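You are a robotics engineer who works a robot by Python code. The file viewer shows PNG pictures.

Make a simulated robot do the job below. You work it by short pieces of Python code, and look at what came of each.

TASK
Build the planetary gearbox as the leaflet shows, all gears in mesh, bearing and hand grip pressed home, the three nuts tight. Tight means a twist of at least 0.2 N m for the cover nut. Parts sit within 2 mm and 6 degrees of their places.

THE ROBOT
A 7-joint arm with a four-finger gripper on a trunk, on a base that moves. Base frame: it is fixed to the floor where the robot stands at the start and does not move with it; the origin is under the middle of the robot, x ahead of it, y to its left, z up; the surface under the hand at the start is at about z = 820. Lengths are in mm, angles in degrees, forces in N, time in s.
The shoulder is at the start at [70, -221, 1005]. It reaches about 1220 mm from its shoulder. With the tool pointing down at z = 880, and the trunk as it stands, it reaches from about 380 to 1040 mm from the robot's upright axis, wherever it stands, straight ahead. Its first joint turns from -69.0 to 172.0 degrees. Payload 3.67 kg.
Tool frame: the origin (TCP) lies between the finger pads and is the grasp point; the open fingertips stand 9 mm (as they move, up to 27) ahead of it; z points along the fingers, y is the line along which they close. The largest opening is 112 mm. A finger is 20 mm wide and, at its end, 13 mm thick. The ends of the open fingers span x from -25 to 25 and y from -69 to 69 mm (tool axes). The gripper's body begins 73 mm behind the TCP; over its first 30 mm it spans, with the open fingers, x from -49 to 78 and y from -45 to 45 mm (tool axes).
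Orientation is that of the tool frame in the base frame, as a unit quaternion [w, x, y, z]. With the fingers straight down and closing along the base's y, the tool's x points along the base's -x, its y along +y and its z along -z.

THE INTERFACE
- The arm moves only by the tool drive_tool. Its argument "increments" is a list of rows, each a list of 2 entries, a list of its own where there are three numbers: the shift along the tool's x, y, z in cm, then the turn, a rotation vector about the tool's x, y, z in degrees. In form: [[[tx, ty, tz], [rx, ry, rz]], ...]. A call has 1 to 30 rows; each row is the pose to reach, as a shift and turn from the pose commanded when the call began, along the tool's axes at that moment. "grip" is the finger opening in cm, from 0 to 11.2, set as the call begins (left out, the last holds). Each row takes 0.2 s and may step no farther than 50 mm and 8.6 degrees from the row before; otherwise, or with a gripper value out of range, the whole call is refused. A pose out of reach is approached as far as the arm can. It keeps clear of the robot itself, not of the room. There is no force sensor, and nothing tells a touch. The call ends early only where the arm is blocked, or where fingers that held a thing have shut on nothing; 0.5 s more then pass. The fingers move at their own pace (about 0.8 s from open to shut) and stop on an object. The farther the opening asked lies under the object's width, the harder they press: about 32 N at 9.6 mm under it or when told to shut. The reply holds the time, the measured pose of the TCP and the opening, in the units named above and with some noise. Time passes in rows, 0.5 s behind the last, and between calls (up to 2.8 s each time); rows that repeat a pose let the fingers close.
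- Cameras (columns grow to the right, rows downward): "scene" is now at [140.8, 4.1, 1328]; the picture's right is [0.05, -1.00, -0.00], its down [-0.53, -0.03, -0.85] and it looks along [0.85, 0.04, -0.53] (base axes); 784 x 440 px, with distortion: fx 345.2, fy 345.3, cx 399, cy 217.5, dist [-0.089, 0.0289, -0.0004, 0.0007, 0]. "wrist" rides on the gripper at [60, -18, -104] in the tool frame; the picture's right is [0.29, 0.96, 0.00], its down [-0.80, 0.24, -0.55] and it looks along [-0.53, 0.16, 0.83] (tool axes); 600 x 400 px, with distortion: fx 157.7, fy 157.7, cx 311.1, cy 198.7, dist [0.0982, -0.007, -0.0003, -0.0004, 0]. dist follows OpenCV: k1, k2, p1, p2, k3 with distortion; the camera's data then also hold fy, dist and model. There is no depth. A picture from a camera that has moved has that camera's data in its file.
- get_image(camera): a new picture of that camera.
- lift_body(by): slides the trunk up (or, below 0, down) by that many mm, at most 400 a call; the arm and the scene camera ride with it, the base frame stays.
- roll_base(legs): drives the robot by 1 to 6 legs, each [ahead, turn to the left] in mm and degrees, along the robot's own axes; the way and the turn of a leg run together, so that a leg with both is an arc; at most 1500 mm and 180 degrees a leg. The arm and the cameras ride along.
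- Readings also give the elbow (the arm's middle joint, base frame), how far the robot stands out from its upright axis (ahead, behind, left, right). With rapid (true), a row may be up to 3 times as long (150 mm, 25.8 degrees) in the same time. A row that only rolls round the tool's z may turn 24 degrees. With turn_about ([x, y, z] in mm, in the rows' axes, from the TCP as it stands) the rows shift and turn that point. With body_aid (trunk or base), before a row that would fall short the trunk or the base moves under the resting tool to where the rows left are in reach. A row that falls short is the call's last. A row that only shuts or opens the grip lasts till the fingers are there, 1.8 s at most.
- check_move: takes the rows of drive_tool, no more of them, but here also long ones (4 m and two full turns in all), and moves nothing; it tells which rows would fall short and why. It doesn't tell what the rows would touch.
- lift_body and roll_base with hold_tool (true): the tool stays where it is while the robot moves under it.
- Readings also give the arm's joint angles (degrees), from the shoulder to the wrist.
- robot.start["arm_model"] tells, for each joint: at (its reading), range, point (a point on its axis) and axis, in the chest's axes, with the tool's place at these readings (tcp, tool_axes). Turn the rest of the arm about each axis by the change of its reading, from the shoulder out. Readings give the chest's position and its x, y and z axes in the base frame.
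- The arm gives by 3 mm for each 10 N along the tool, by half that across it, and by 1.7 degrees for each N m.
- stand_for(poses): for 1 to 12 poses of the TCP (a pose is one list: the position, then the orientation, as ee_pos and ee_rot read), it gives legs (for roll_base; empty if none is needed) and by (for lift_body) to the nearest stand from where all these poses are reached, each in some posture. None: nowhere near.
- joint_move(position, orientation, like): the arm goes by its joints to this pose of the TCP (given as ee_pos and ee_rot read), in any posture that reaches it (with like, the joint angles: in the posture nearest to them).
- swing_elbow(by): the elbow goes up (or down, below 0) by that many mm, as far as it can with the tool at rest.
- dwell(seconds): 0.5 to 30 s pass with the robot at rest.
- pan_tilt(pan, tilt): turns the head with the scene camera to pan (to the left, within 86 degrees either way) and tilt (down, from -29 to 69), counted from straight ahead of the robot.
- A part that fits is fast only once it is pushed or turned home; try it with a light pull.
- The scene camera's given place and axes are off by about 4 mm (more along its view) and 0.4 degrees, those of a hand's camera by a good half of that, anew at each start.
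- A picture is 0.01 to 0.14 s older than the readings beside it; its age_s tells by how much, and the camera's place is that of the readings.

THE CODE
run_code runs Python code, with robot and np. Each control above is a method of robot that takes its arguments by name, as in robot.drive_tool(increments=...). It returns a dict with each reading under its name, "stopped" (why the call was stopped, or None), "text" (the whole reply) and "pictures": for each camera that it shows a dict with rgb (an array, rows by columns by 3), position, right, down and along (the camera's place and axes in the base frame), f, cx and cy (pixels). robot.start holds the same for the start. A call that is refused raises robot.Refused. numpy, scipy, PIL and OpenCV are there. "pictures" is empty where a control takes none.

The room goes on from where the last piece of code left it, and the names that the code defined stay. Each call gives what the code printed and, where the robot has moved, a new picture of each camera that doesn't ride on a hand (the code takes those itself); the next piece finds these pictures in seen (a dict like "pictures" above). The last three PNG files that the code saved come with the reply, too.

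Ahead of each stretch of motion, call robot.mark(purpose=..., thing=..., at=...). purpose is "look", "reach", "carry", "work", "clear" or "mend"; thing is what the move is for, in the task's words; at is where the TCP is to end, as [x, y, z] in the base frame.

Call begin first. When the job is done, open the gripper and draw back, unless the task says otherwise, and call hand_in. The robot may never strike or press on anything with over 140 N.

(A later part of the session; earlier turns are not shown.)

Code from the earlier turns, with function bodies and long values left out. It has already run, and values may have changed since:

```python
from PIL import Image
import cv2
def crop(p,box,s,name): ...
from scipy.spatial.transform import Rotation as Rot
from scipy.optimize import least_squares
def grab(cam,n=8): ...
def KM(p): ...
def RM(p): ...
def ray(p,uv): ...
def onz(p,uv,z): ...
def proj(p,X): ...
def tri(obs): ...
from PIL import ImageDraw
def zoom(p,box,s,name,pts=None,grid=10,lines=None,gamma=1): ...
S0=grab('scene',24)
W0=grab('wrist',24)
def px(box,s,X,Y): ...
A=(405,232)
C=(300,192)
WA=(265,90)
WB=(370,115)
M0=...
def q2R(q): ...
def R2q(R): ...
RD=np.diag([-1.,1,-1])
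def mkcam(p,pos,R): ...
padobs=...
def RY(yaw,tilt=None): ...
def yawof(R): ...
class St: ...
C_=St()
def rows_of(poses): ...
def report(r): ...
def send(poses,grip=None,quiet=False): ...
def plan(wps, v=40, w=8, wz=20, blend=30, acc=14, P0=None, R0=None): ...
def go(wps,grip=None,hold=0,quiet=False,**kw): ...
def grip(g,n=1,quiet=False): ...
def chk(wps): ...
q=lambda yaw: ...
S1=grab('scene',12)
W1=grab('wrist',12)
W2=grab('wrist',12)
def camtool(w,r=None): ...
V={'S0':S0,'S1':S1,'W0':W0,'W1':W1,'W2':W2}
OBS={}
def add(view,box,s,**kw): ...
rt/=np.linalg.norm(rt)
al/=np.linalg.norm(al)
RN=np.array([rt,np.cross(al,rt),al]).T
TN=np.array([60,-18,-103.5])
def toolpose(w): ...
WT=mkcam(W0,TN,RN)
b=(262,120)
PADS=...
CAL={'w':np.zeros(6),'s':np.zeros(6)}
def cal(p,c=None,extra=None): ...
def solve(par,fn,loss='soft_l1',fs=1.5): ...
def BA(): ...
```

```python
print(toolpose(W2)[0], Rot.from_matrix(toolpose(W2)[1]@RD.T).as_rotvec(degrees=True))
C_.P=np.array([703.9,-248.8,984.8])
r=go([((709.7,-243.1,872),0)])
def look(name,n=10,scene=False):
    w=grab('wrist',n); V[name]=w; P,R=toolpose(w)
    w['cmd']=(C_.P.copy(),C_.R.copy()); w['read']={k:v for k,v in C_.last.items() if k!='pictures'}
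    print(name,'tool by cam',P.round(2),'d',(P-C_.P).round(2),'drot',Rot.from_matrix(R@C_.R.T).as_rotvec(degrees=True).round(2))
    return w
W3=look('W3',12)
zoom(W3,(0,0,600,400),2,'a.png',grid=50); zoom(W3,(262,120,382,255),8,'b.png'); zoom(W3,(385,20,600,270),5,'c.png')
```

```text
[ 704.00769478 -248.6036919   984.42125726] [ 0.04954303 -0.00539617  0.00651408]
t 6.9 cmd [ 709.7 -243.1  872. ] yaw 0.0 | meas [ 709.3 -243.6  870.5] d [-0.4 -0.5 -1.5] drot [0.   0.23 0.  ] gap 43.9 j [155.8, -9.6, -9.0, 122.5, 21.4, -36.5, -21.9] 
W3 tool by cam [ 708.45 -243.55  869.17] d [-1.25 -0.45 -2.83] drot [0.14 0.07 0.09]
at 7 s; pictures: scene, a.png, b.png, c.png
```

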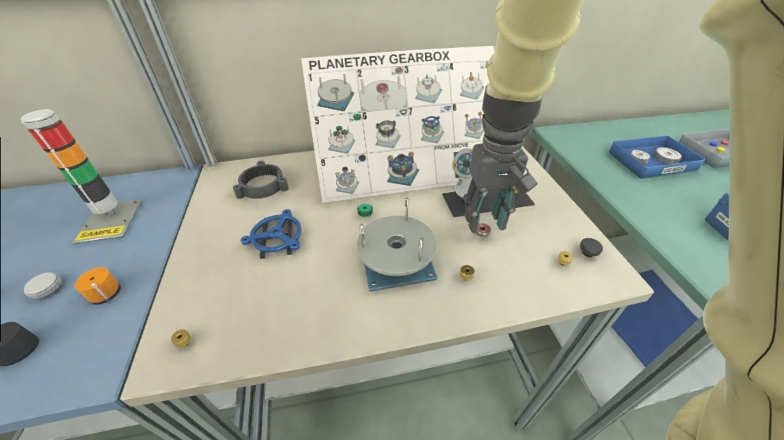

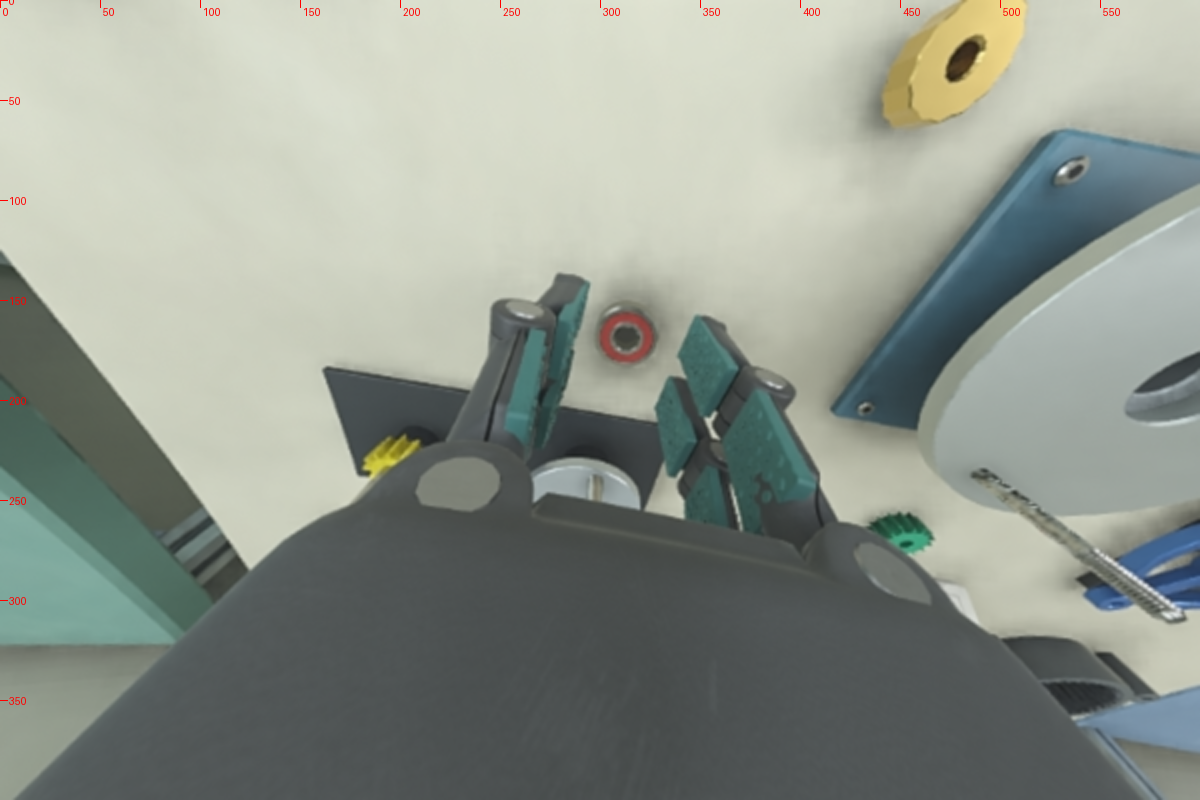

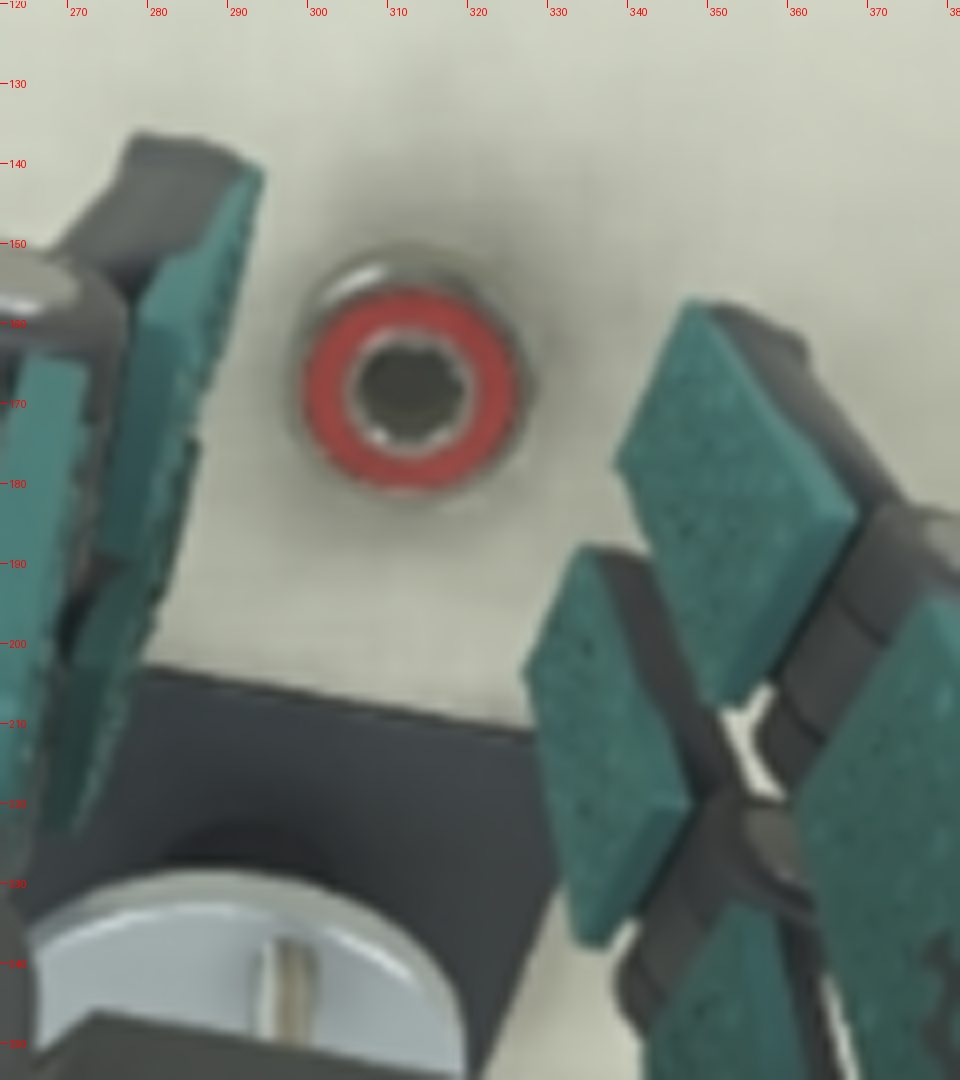

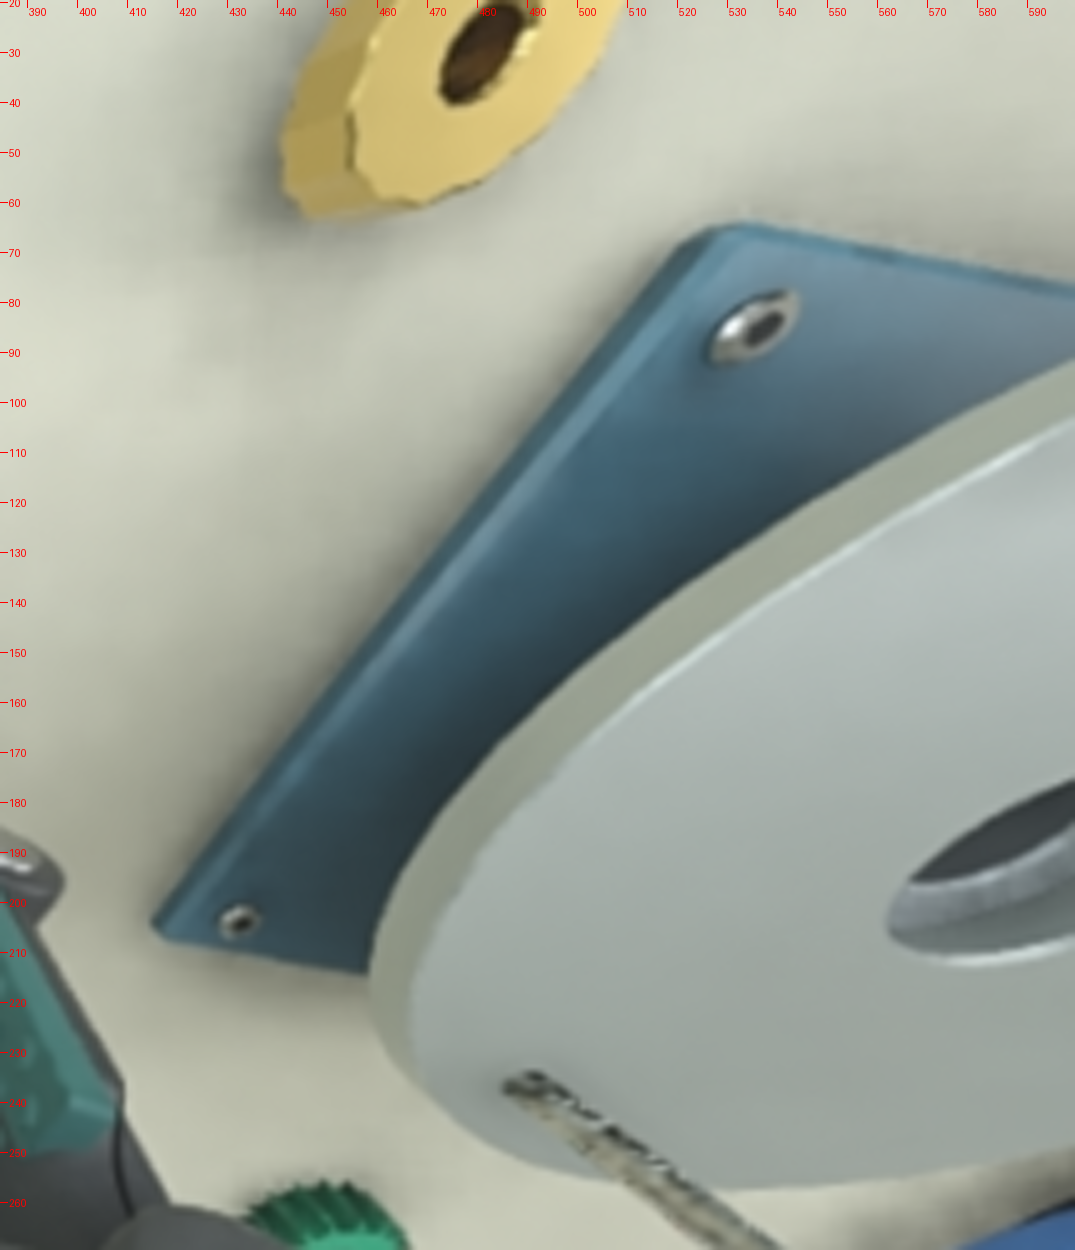

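```python
add('W3',(262,120),8,bearing=(411,390))
add('W3',(385,20),5,scr_nr=(763,326),scr_fr=(240,921),nut1=(486,50),studF_bot=(527,1085))
add('W3',(0,0),2,mat_nr=(323,368),pl3=(906,543.5),studF_top=(1174,616))
Q=BA()
def rect(p,c,z,half=25,s=20,name=None,circles=(),pts=(),gain=None,calib=True,up='x'):
    # top view of plane z : base +x is up, base +y is left
    q=cal(p) if calib else p
    n=int(2*half*s); g=(np.arange(n)+.5)/s-half
    Y,X=np.meshgrid(c[1]-g,c[0]-g)
    uv=proj(q,np.c_[X.ravel(),Y.ravel(),np.full(n*n,z)]).reshape(n,n,2).astype(np.float32)
    a=cv2.remap(p['rgbf'].astype(np.float32),uv[...,0],uv[...,1],cv2.INTER_CUBIC)
    if gain: a=(a-gain[0])/(gain[1]-gain[0])*255
    im=Image.fromarray(np.clip(a,0,255).astype(np.uint8)); d=ImageDraw.Draw(im)
    f=lambda x,y:((c[1]-y+half)*s-.5,(c[0]-x+half)*s-.5)
    stp=5 if half<=40 else 10
    for y in range(int(np.ceil((c[1]-half)/stp))*stp,int(c[1]+half)+1,stp):
        u=f(0,y)[0]; d.line([u,0,u,8],fill=(255,0,0)); d.text((u+2,8),str(y),fill=(255,0,0))
    for x in range(int(np.ceil((c[0]-half)/stp))*stp,int(c[0]+half)+1,stp):
        v=f(x,0)[1]; d.line([0,v,8,v],fill=(255,0,0)); d.text((10,v-5),str(x),fill=(255,0,0))
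    def toplane(P):
        P=np.array(P,float).reshape(-1,3); o=q['position']; t=(z-o[2])/(P[:,2]-o[2]); return o+(P-o)*t[:,None]
    for (x,y,zz,r) in circles:
        for P in toplane(circ((x,y,zz),r,np.arange(0,360,6 if r>5 else 15))):
            u,v=f(P[0],P[1]); d.ellipse([u-1,v-1,u+1,v+1],fill=(255,0,255))
    if len(pts):
        for P in toplane(pts):
            u,v=f(P[0],P[1]); d.ellipse([u-2,v-2,u+2,v+2],fill=(0,80,255))
    if name: im.save(name)
    return im
def circ(c,r,ang):
    a=np.radians(ang); return np.c_[c[0]+r*np.cos(a),c[1]+r*np.sin(a),np.full(len(a),c[2])]
def side(ims,name):
    im=Image.new('RGB',(sum(a.width for a in ims),max(a.height for a in ims))); x=0
    for a in ims: im.paste(a,(x,0)); x+=a.width
    im.save(name)
b=Q['bearing']
side([rect(w,b,b[2],20,16,circles=[(*b,15),(b[0],b[1],b[2]-8,15)]) for w in (W3,S1)],'a.png')
b=Q['seat']
side([rect(w,b,b[2],22,14,circles=[(*b,15),(b[0],b[1],b[2]-8,15)]) for w in (W2,S1)],'b.png')
```

```text
rms 0.6369124337869215
w [-0.95  0.75  1.71  0.19 -0.18  0.01] [0.24 0.35 0.61 0.09 0.09 0.09]
s [-3.52  1.19 11.01 -0.23 -0.1  -0.21] [1.57 1.77 1.44 0.15 0.13 0.1 ]
dy 0.27 0.19
bearing [ 708.62 -243.13  826.08] [0.58 0.38 1.11]
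carrier [ 803.35 -242.42  856.99] [0.87 0.51 1.19]
cover_c [749.73 167.13 832.3 ] [1.01 1.19 1.21]
cover_f [808.89 151.74 829.7 ] [1.24 1.21 1.37]
cover_l [734.66 222.86 832.92] [1.08 1.31 1.25]
cover_n [708.22 125.88 832.25] [0.89 1.05 1.13]
knob [ 622.54 -428.22  840.38] [0.85 0.76 1.34]
leaf_br [ 873.98 -342.67  820.93] [1.21 0.72 1.5 ]
mat_fl [ 838.77 -189.18  818.65] [1.41 0.63 1.64]
mat_fr [ 851.61 -378.82  820.61] [1.17 0.73 1.5 ]
mat_nl [ 759.39 -195.64  817.76] [0.75 0.53 1.16]
mat_nr [ 772.93 -384.65  819.72] [0.82 0.68 1.1 ]
nut1 [ 601.93 -178.43  836.77] [0.49 0.47 0.89]
nut2 [ 607.68 -367.93  837.61] [0.78 0.68 1.26]
nut3 [534.13 285.5  835.61] [3.34 2.94 4.47]
pl1 [ 928.1  -397.02  830.01] [1.53 0.84 1.71]
pl2 [1020.81 -390.41  830.42] [ 8.37  1.04 10.11]
pl3 [799.77 -12.75 830.48] [0.81 0.81 1.01]
plate_nr [ 602.76 -126.7   823.17] [0.57 0.61 1.  ]
ringF [994.83 232.65 840.23] [18.67  5.75 11.17]
ringL [897.36 271.4  841.89] [13.15  5.38  8.95]
ringR [893.44 165.8  853.77] [14.72  3.8   9.82]
scr_fr [ 711.27 -108.77  827.29] [0.73 1.33 1.58]
scr_nl [608.6  -15.85 820.85] [5.19 0.78 6.25]
scr_nr [ 611.18 -115.89  827.31] [0.53 0.58 0.9 ]
seat [656.74 -62.18 867.21] [0.6  0.65 0.95]
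studF_bot [710.47 -86.46 867.19] [0.57 0.64 0.86]
studF_top [709.88 -87.   918.43] [0.53 0.59 0.78]
studL_bot [653.17  -3.59 867.2 ] [0.67 0.8  0.98]
studL_top [652.86  -3.81 918.75] [0.63 0.76 0.87]
studN_bot [609.61 -94.77 867.36] [0.55 0.63 0.94]
studN_top [609.45 -94.62 918.41] [0.52 0.6  0.84]
suntop [ 811.06 -342.5   881.52] [0.98 0.6  1.36]
tip112.1 8.99 0.49
tip43.9 26.07 0.7
eS0 [0.05 0.04 0.02 0.01 0.01 0.01] 
eS1 [-0.05 -0.02 -0.02 -0.01 -0.   -0.  ] 
eW0 [ 0.01 -0.13 -0.18 -0.07  0.   -0.02] 
eW1 [ 0.02  0.02  0.12  0.02 -0.01  0.  ] 
eW2 [-0.34  0.08 -0.02  0.02  0.02  0.07] 
eW3 [ 0.3   0.    0.07 -0.   -0.   -0.03]
at 7 s; pictures: a.png, b.png
```

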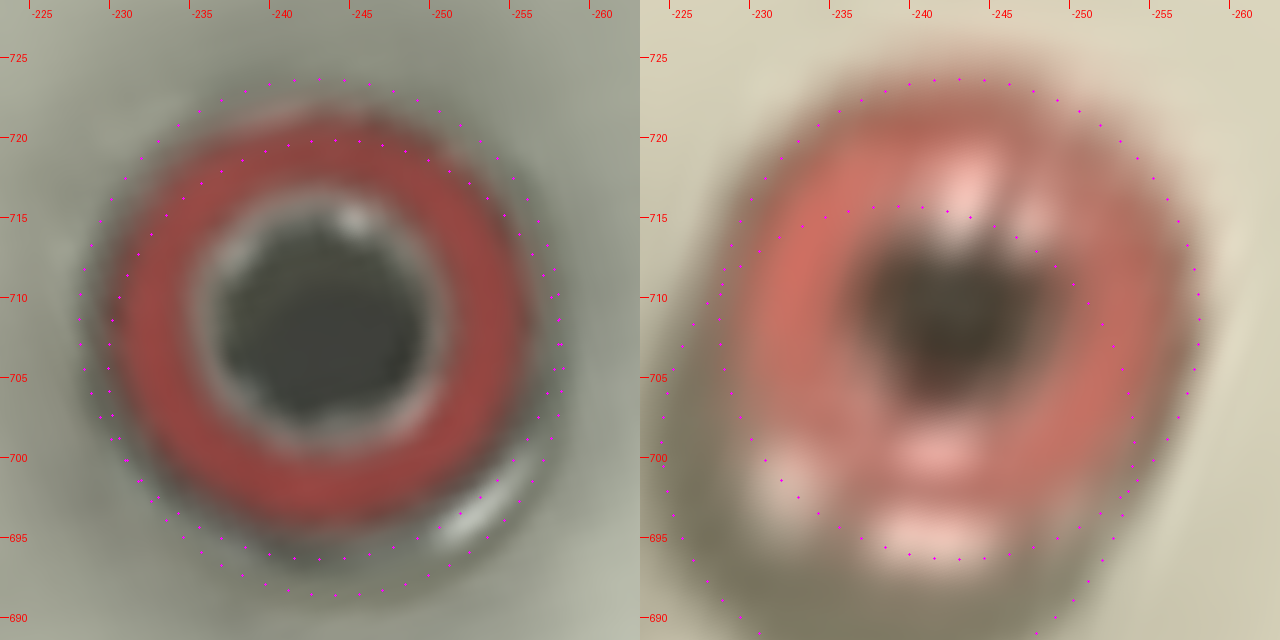

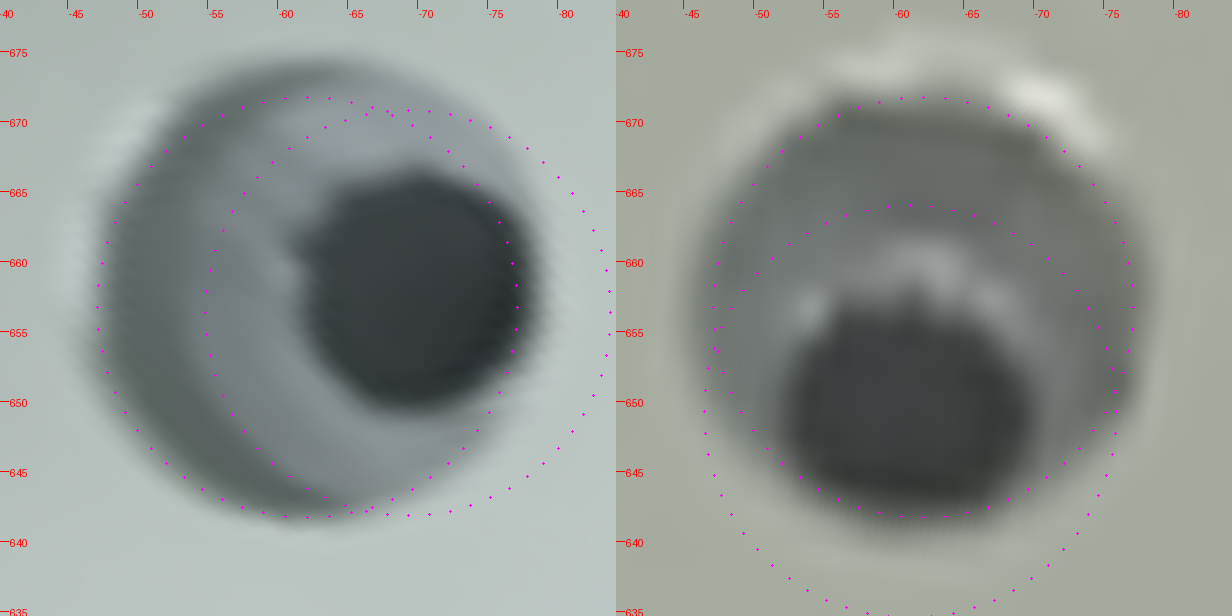

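```python
r=go([(C_.P+[-0.1,0.4,-22.0],0)])
r=grip(18)
W4=look('W4',10)
zoom(W4,(262,120,382,255),8,'a.png')
def ontool(uv,z): return onz(cal(WT),uv,z)
```

```text
t 8.0 cmd [ 709.6 -242.7  850. ] yaw 0.0 | meas [ 710.2 -241.6  849.5] d [ 0.6  1.1 -0.5] drot [0.   0.11 0.  ] gap 43.9 j [153.9, -9.1, -8.5, 123.1, 21.7, -33.9, -22.0] 
t 8.6 cmd [ 709.6 -242.7  850. ] yaw 0.0 | meas [ 709.1 -243.9  849.8] d [-0.5 -1.2 -0.2] drot [0.   0.11 0.  ] gap 29.7 j [153.9, -9.0, -8.5, 123.0, 21.7, -34.0, -22.0] 
W4 tool by cam [ 708.44 -242.39  848.58] d [-1.16  0.31 -1.42] drot [ 0.07  0.04 -0.02]
at 9 s; pictures: scene, a.png
```

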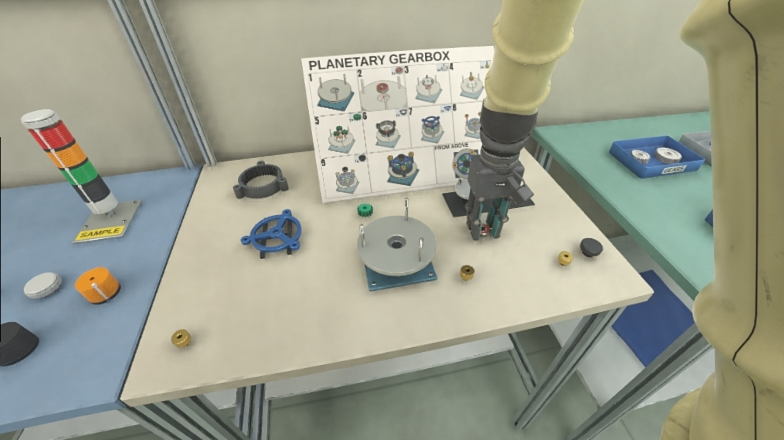

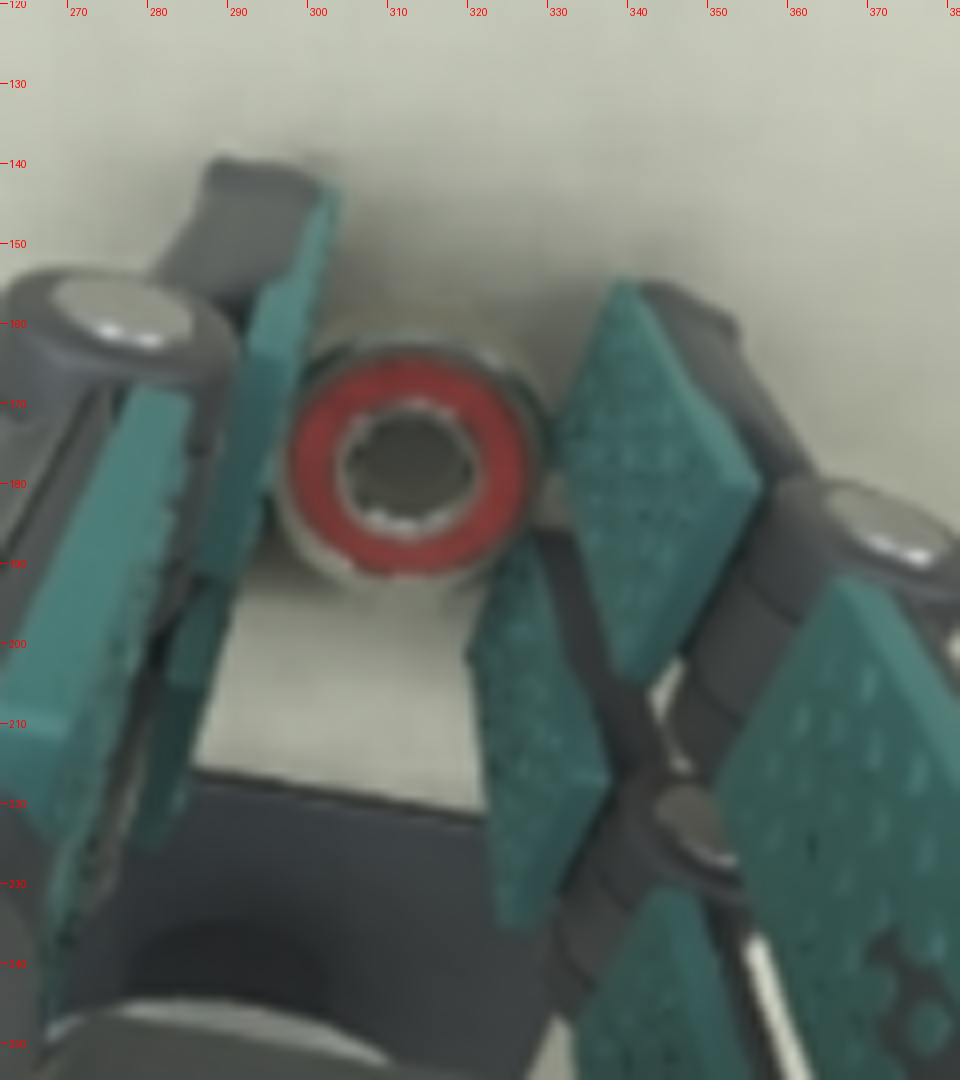

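```python
from scipy.ndimage import map_coordinates,gaussian_filter1d
CH={'lum':lambda a:a.mean(2),'red':lambda a:a[...,0]-(a[...,1]+a[...,2])/2,'green':lambda a:a[...,1]-a[...,0],'yel':lambda a:(a[...,0]+a[...,1])/2-a[...,2],'blue':lambda a:a[...,2]-a[...,0]}
def edges(p,c,r,ang,ch='lum',pol=0,rng=1.5,thr=3,cam=None):
    # search radially (mm) in the circle's plane; pol=+1: brighter outward
    q=cam if cam is not None else cal(p); I=CH[ch](p['rgbf']); out=[]
    ds=np.arange(-rng-.6,rng+.61,.05)
    for a in np.radians(ang):
        P=np.c_[c[0]+(r+ds)*np.cos(a),c[1]+(r+ds)*np.sin(a),np.full(len(ds),c[2])]
        uv=proj(q,P)
        if uv[:,0].min()<1 or uv[:,1].min()<1 or uv[:,0].max()>I.shape[1]-2 or uv[:,1].max()>I.shape[0]-2: continue
        sc=np.linalg.norm(uv[-1]-uv[0])/(len(ds)-1)
        g=gaussian_filter1d(map_coordinates(I,[uv[:,1],uv[:,0]],order=1),.6/sc,order=1,mode='nearest')/sc
        g=np.abs(g) if pol==0 else g*pol
        i=12+np.argmax(g[12:-12])
        if g[i]>thr and 12<i<len(ds)-13: out.append(uv[i])
    return np.array(out)
def fitc(p,c,r,ang=np.arange(0,360,8),fixr=False,cam=None,it=2,**kw):
    c=np.array(c,float); q=cam if cam is not None else cal(p)
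    for _ in range(it):
        e=edges(p,c,r,ang,cam=q,**kw); P=onz(q,e,c[2])
        s=least_squares(lambda x:np.hypot(P[:,0]-x[0],P[:,1]-x[1])-(r if fixr else x[2]),[c[0],c[1],r],loss='soft_l1',f_scale=.15)
        c[:2]=s.x[:2]; r=r if fixr else s.x[2]
    return c,r,float(np.std(s.fun)),e
for n in ['W2','W3','W4']:
    for r0,pol in ((13,-1),(8.2,1)):
        c,r,sd,e=fitc(V[n],Q['bearing'],r0,ch='red',pol=pol,rng=2); print(n,c.round(2),round(r,2),round(sd,2),len(e),proj(cal(V[n]),c).round(2))
print(ontool(proj(cal(W4),c),22.5))
b=(262,120)
for x,s,uv in [(25,-1,px(b,8,343,188)),(25,1,px(b,8,616,277)),(5,1,px(b,8,547,441)),(-25,1,px(b,8,466,657))]:
    print(x,s,ontool(uv,26.3))
rect(W4,c,c[2],24,20,'a.png',circles=[(*c,15),(*c,16),(c[0],c[1],c[2]-9,15.5)],gain=(40,180))
```

```text
W2 [ 709.77 -243.37  826.08] 13.12 0.07 45 [314.2  144.19]
W2 [ 709.68 -243.38  826.08] 7.64 0.08 45 [314.21 144.13]
W3 [ 708.61 -243.19  826.08] 12.73 0.05 45 [312.74 168.99]
W3 [ 708.51 -243.18  826.08] 8.33 0.07 45 [312.78 168.89]
W4 [ 708.99 -242.29  826.08] 12.83 0.16 45 [312.57 178.65]
W4 [ 708.92 -242.33  826.08] 8.38 0.09 45 [312.55 178.57]
[-0.49815385  0.03450355 22.5       ]
25 -1 [ 25.24213673 -14.43150056  26.3       ]
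25 1 [24.74365077 14.60927174 26.3       ]
5 1 [ 5.73518997 14.26362197 26.3       ]
-25 1 [-24.43753824  14.83802788  26.3       ]
at 9 s; pictures: a.png
```

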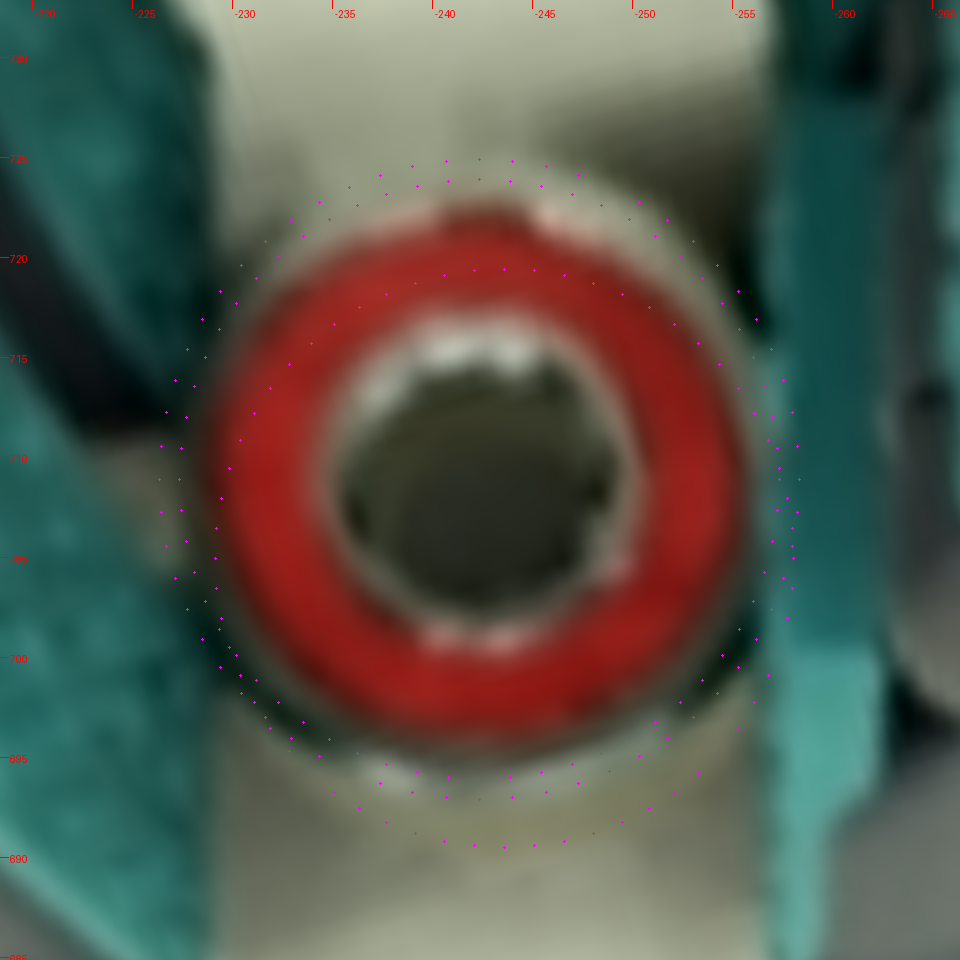

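```python
robot.mark(purpose='carry',thing='bearing',at=[657,-62,896])
r=go([((709,-242,935),0),((657.3,-130,955),0),((657.3,-62.2,950),0)],blend=45)
W5=look('W5',12)
zoom(W5,(200,70,440,270),5,'a.png')
b=Q['seat']; rect(W5,b,b[2],80,7,'b.png',circles=[(*b,16),(*b,66)],pts=[Q[k] for k in Q if k.startswith('stud')])
```

```text
t: 10.0
ee_pos: [693.2, -208.9, 939.3]
ee_rot: [-0.001, 0.0, 1.0, 0.0]
finger_gap: 18.0
joint angles: [163.8, -13.2, -6.8, 122.7, 21.1, -44.2, -18.4]
elbow: [346.9, -104.4, 1482.0]
joints allow a turn about the tool's z of: [0.0, -230.0]
trunk travel left (down, up): [-453.0, 387.0]
robot x, y, heading: [99.5, -3.0, 0.2]
stands out: [659.0, 280.0, 300.0, 303.0]
chest position: [102.0, -0.8, 1003.7]
chest axes: [[1.0, 0.0, -0.0008], [0.0, 1.0, 0.0007], [0.0008, -0.0007, 1.0]]
head pan, tilt: [-8.0, 42.1]
stopped in row 5: the held thing left the tool; the commanded pose is now the measured one
t 10.0 cmd [657.3 -62.2 950. ] yaw 0.0 | meas [ 693.2 -208.9  939.3] d [  35.9 -146.7  -10.7] drot [0.   0.11 0.  ] gap 18.0 j [163.8, -13.2, -6.8, 122.7, 21.1, -44.2, -18.4] STOP:stopped in row 5: the held thing left the tool; the commanded pose is now the measured one
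W5 tool by cam [ 693.11 -208.11  938.14] d [  35.81 -145.91  -11.86] drot [ 0.11  0.   -0.02]
at 10 s; pictures: scene, a.png, b.png
```

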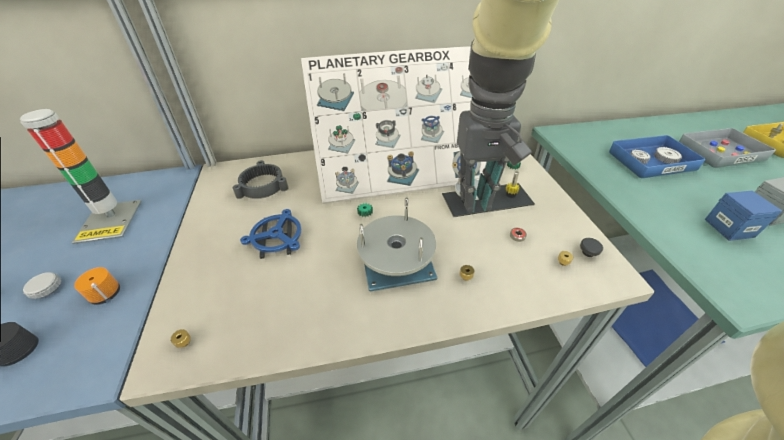

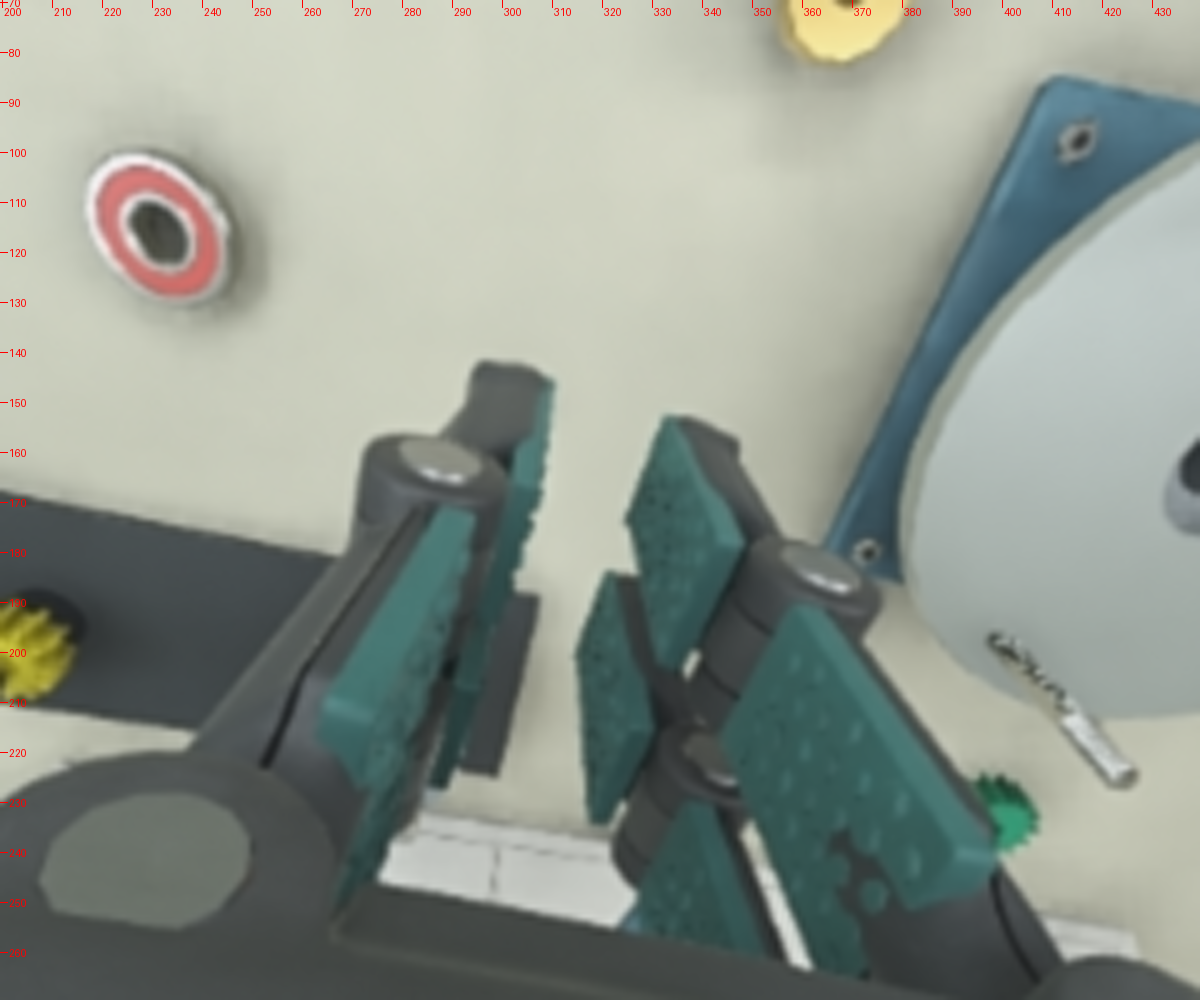

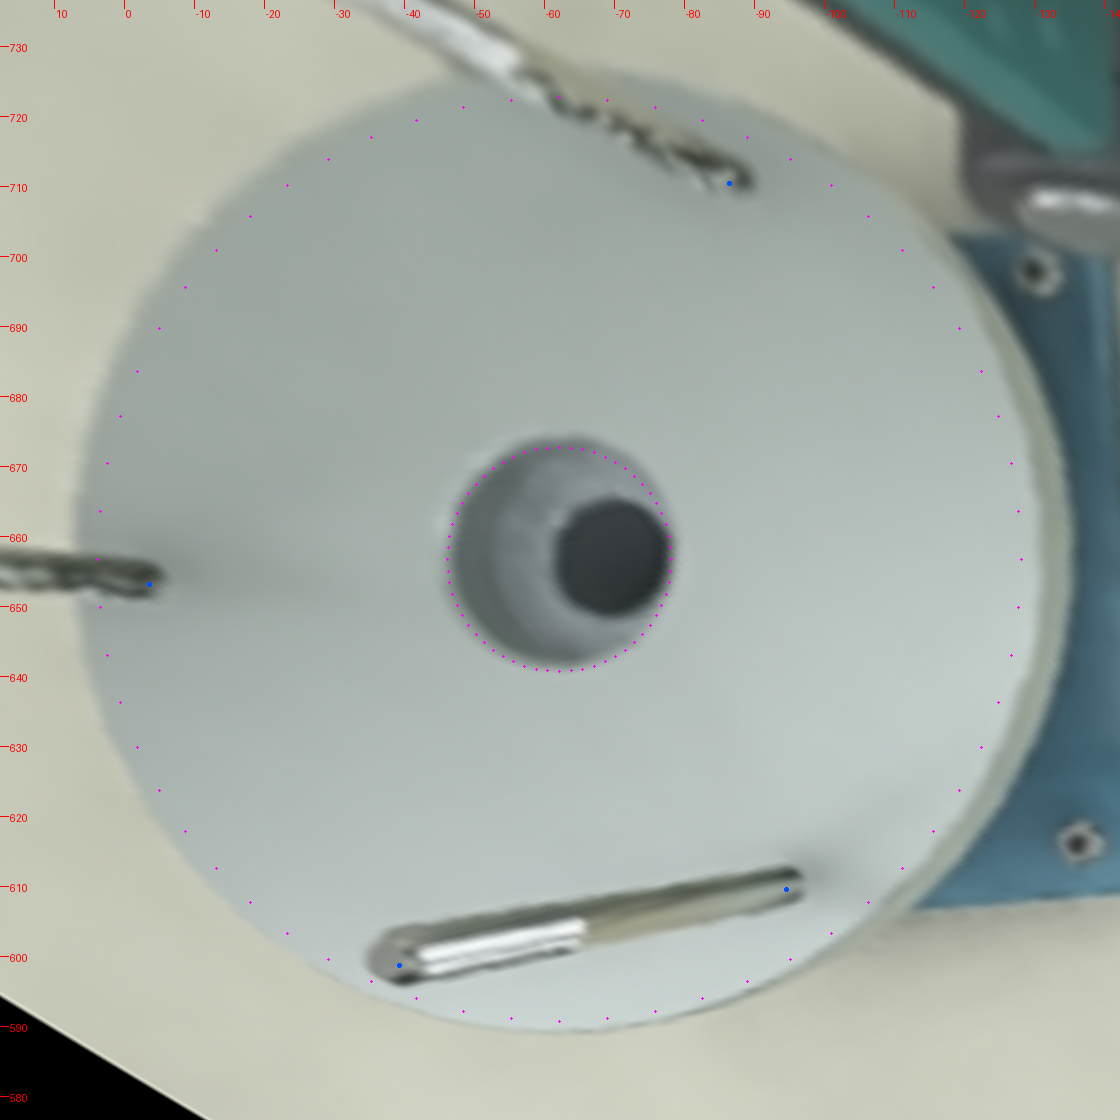

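```python
C_.P=np.array([693.15,-208.5,939.0]); C_.R=RD.copy()
S5=grab('scene',12); V['S5']=S5
add('W5',(200,70),5,scr_nr=(1079,140),scr_fr=(868,552),studF_bot=(1003,643),studF_top=(1121,776),mat_nl=(541,594),mat_fl=(498,777))
b0=onz(cal(W5),px((200,70),5,159,232),826.1); print(b0)
for n in ['W5','S5']:
    c,r,sd,e=fitc(V[n],b0,13,ch='red',pol=-1,rng=2.5,it=3); print(n,c.round(2),r,sd,len(e)); OBS[('bearing2',n)]=proj(cal(V[n]),c)
for n in ['W0','W1','W2','W3','S0','S1']:
    c,r,sd,e=fitc(V[n],Q['bearing'],13,ch='red',pol=-1,rng=2.5,it=3); print(n,c.round(2),r,sd,len(e),np.round(proj(cal(V[n]),c)-OBS[('bearing',n)],2)); OBS[('bearing',n)]=proj(cal(V[n]),c)
for n in ['W0','W1','W2','W5','S0','S1','S5']:
    c,r,sd,e=fitc(V[n],Q['seat'],16,ch='lum',pol=1,rng=2.5,it=3); print(n,c.round(2),r,sd,len(e))
    c,r,sd,e=fitc(V[n],Q['seat'],69,ang=np.arange(-40,130,4),ch='yel',pol=1,rng=2.5,it=3,thr=1.5); print('   disc',c.round(2),r,sd,len(e))
zoom(W5,(0,0,600,400),2,'a.png',grid=50); zoom(W4,(0,0,600,400),2,'b.png',grid=50)
```

```text
[ 686.41680563 -308.87475321  826.1       ]
W5 [ 686.82 -308.93  826.1 ] 12.814600223284963 0.06650687463113056 45
S5 [ 686.66 -309.33  826.1 ] 13.898879793248085 0.3894404146703224 45
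W0 [ 709.03 -242.32  826.08] 14.180499890907296 0.14522766724686254 45 [-0.   -0.04]
W1 [ 708.77 -243.25  826.08] 13.951193256289178 0.21472513616500133 45 [0.03 0.19]
W2 [ 709.79 -243.37  826.08] 13.134310103699478 0.06773494674003101 45 [-0.03  0.31]
W3 [ 708.61 -243.18  826.08] 12.737739957108097 0.04830373295009668 45 [-0.19  0.67]
S0 [ 709.18 -243.54  826.08] 14.137274519831386 0.5255091909266784 45 [0.1 0. ]
S1 [ 709.31 -242.99  826.08] 14.006697969210043 0.4163736820463341 45 [ 0.15 -0.03]
W0 [657.86 -60.65 867.21] 15.881970895705958 0.6275197512938668 45
   disc [656.48 -62.07 867.21] 69.54487732582167 0.22964168177930927 28
W1 [657.19 -62.12 867.21] 15.809956533190544 0.9645600558308048 45
   disc [657.51 -62.5  867.21] 69.04877664025607 0.3632730822579443 43
W2 [657.83 -62.47 867.21] 16.158835522845663 0.723976973609958 44
   disc [658.21 -62.7  867.21] 69.16030591362055 0.39995519468282914 40
W5 [657.83 -62.58 867.21] 16.16671273432474 0.6558054799489051 44
   disc [657.86 -61.93 867.21] 69.27383839783376 0.4275680093518025 40
S0 [656.04 -62.1  867.21] 15.67874285001722 0.6194135574149477 45
   disc [656.42 -62.08 867.21] 69.07118570715424 0.4646384516088818 41
S1 [656.78 -61.75 867.21] 15.659612911909118 0.5623118876844247 45
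   disc [656.86 -61.56 867.21] 68.88913147257357 0.47518022553476247 42
S5 [656.83 -61.82 867.21] 15.676408546321372 0.5246108617966048 45
   disc [656.8  -61.59 867.21] 68.81412879694015 0.455488558593133 42
at 10 s; pictures: a.png, b.png
```

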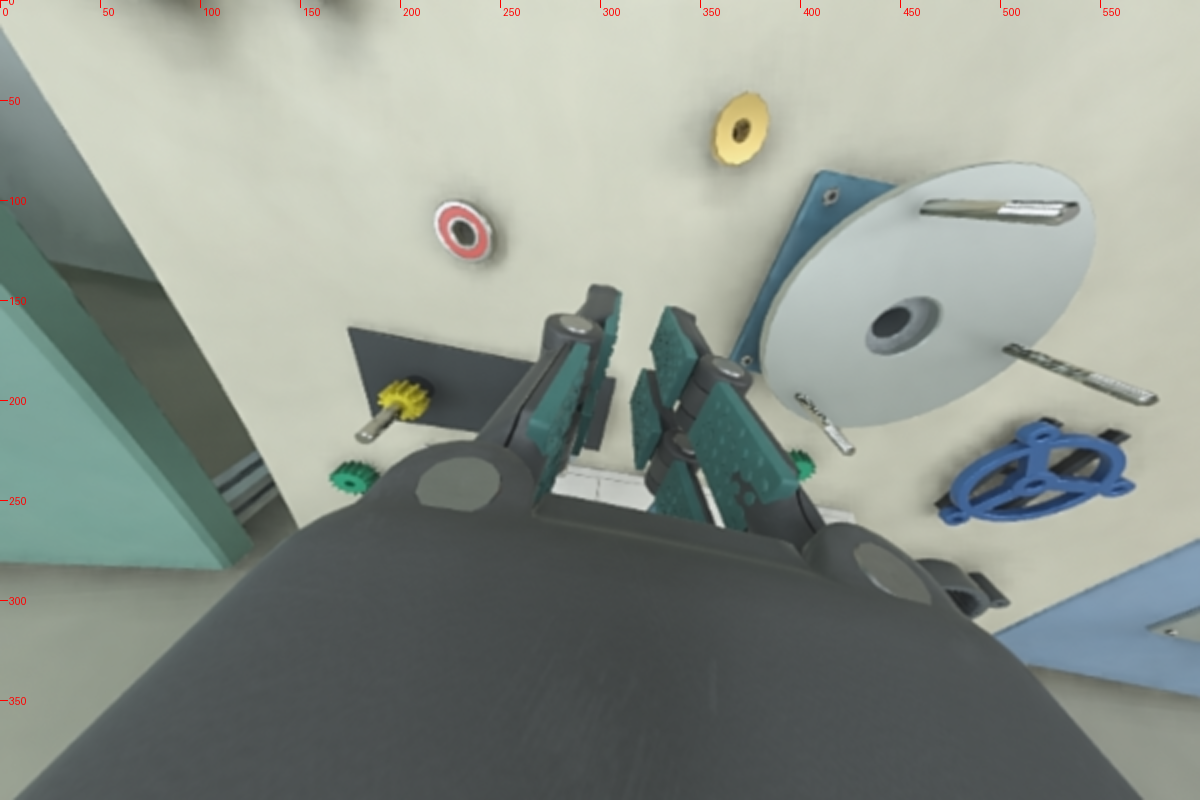

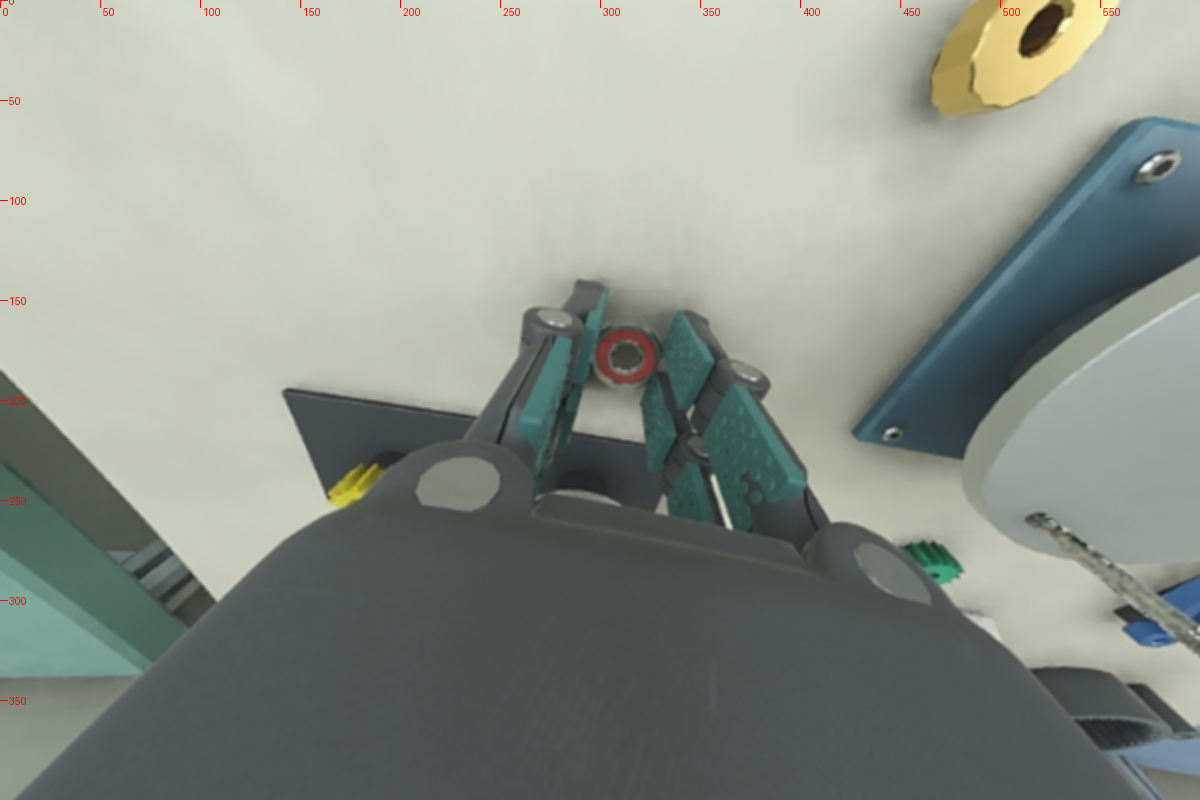

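```python
ims=[]
for n in ['W2','W3','W4','W5']:
    for k,r0 in (('scr_nr',1.8),('scr_fr',1.8)):
        c,r,sd,e=fitc(V[n],Q[k],r0,ang=np.arange(0,360,15),ch='lum',pol=1,rng=1.4,it=4); print(n,k,c.round(2),round(r,2),round(sd,2),len(e))
        OBS[(k,n)]=proj(cal(V[n]),c); ims.append(rect(V[n],c,c[2],6,12,circles=[(*c,r)]))
side(ims,'a.png')
ims=[]
for n in ['W0','W1','W2','W3','W4','W5']:
    c,r,sd,e=fitc(V[n],Q['nut1'],3.8,ang=np.arange(0,360,15),ch='lum',pol=1,rng=2,it=4); print(n,'nut1',c.round(2),round(r,2),round(sd,2),len(e))
    OBS[('nut1',n)]=proj(cal(V[n]),c); ims.append(rect(V[n],c,c[2],18,6,circles=[(*c,r),(*c,12)]))
side(ims,'b.png')
def onplane(p,uv,ax,val):
    d=ray(p,uv)[0]; return p['position']+d*(val-p['position'][ax])/d[ax]
side([zoom(W3,(320,145,375,245),7,None),zoom(W4,(310,145,365,245),7,None),zoom(W5,(305,145,360,245),7,None)],'c.png')
```

```text
W2 scr_nr [ 612.18 -115.71  827.31] 1.42 0.16 24
W2 scr_fr [ 712.72 -107.78  827.29] 1.92 0.18 24
W3 scr_nr [ 610.95 -115.67  827.31] 1.74 0.26 24
W3 scr_fr [ 711.47 -108.11  827.29] 1.68 0.16 24
W4 scr_nr [ 611.49 -114.96  827.31] 1.78 0.33 24
W4 scr_fr [ 712.21 -107.67  827.29] 1.65 0.22 24
W5 scr_nr [ 611.81 -115.27  827.31] 1.47 0.06 24
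W5 scr_fr [ 712.58 -107.69  827.29] 1.58 0.16 24
W0 nut1 [ 601.59 -177.48  836.77] 3.14 0.15 24
W1 nut1 [ 601.53 -178.56  836.77] 3.24 0.17 24
W2 nut1 [ 602.49 -178.63  836.77] 3.69 0.18 24
W3 nut1 [ 601.67 -178.93  836.77] 3.77 0.41 24
W4 nut1 [ 602.36 -178.03  836.77] 3.81 0.43 17
W5 nut1 [ 602.24 -177.97  836.77] 4.0 0.11 24
at 10 s; pictures: a.png, b.png, c.png
```

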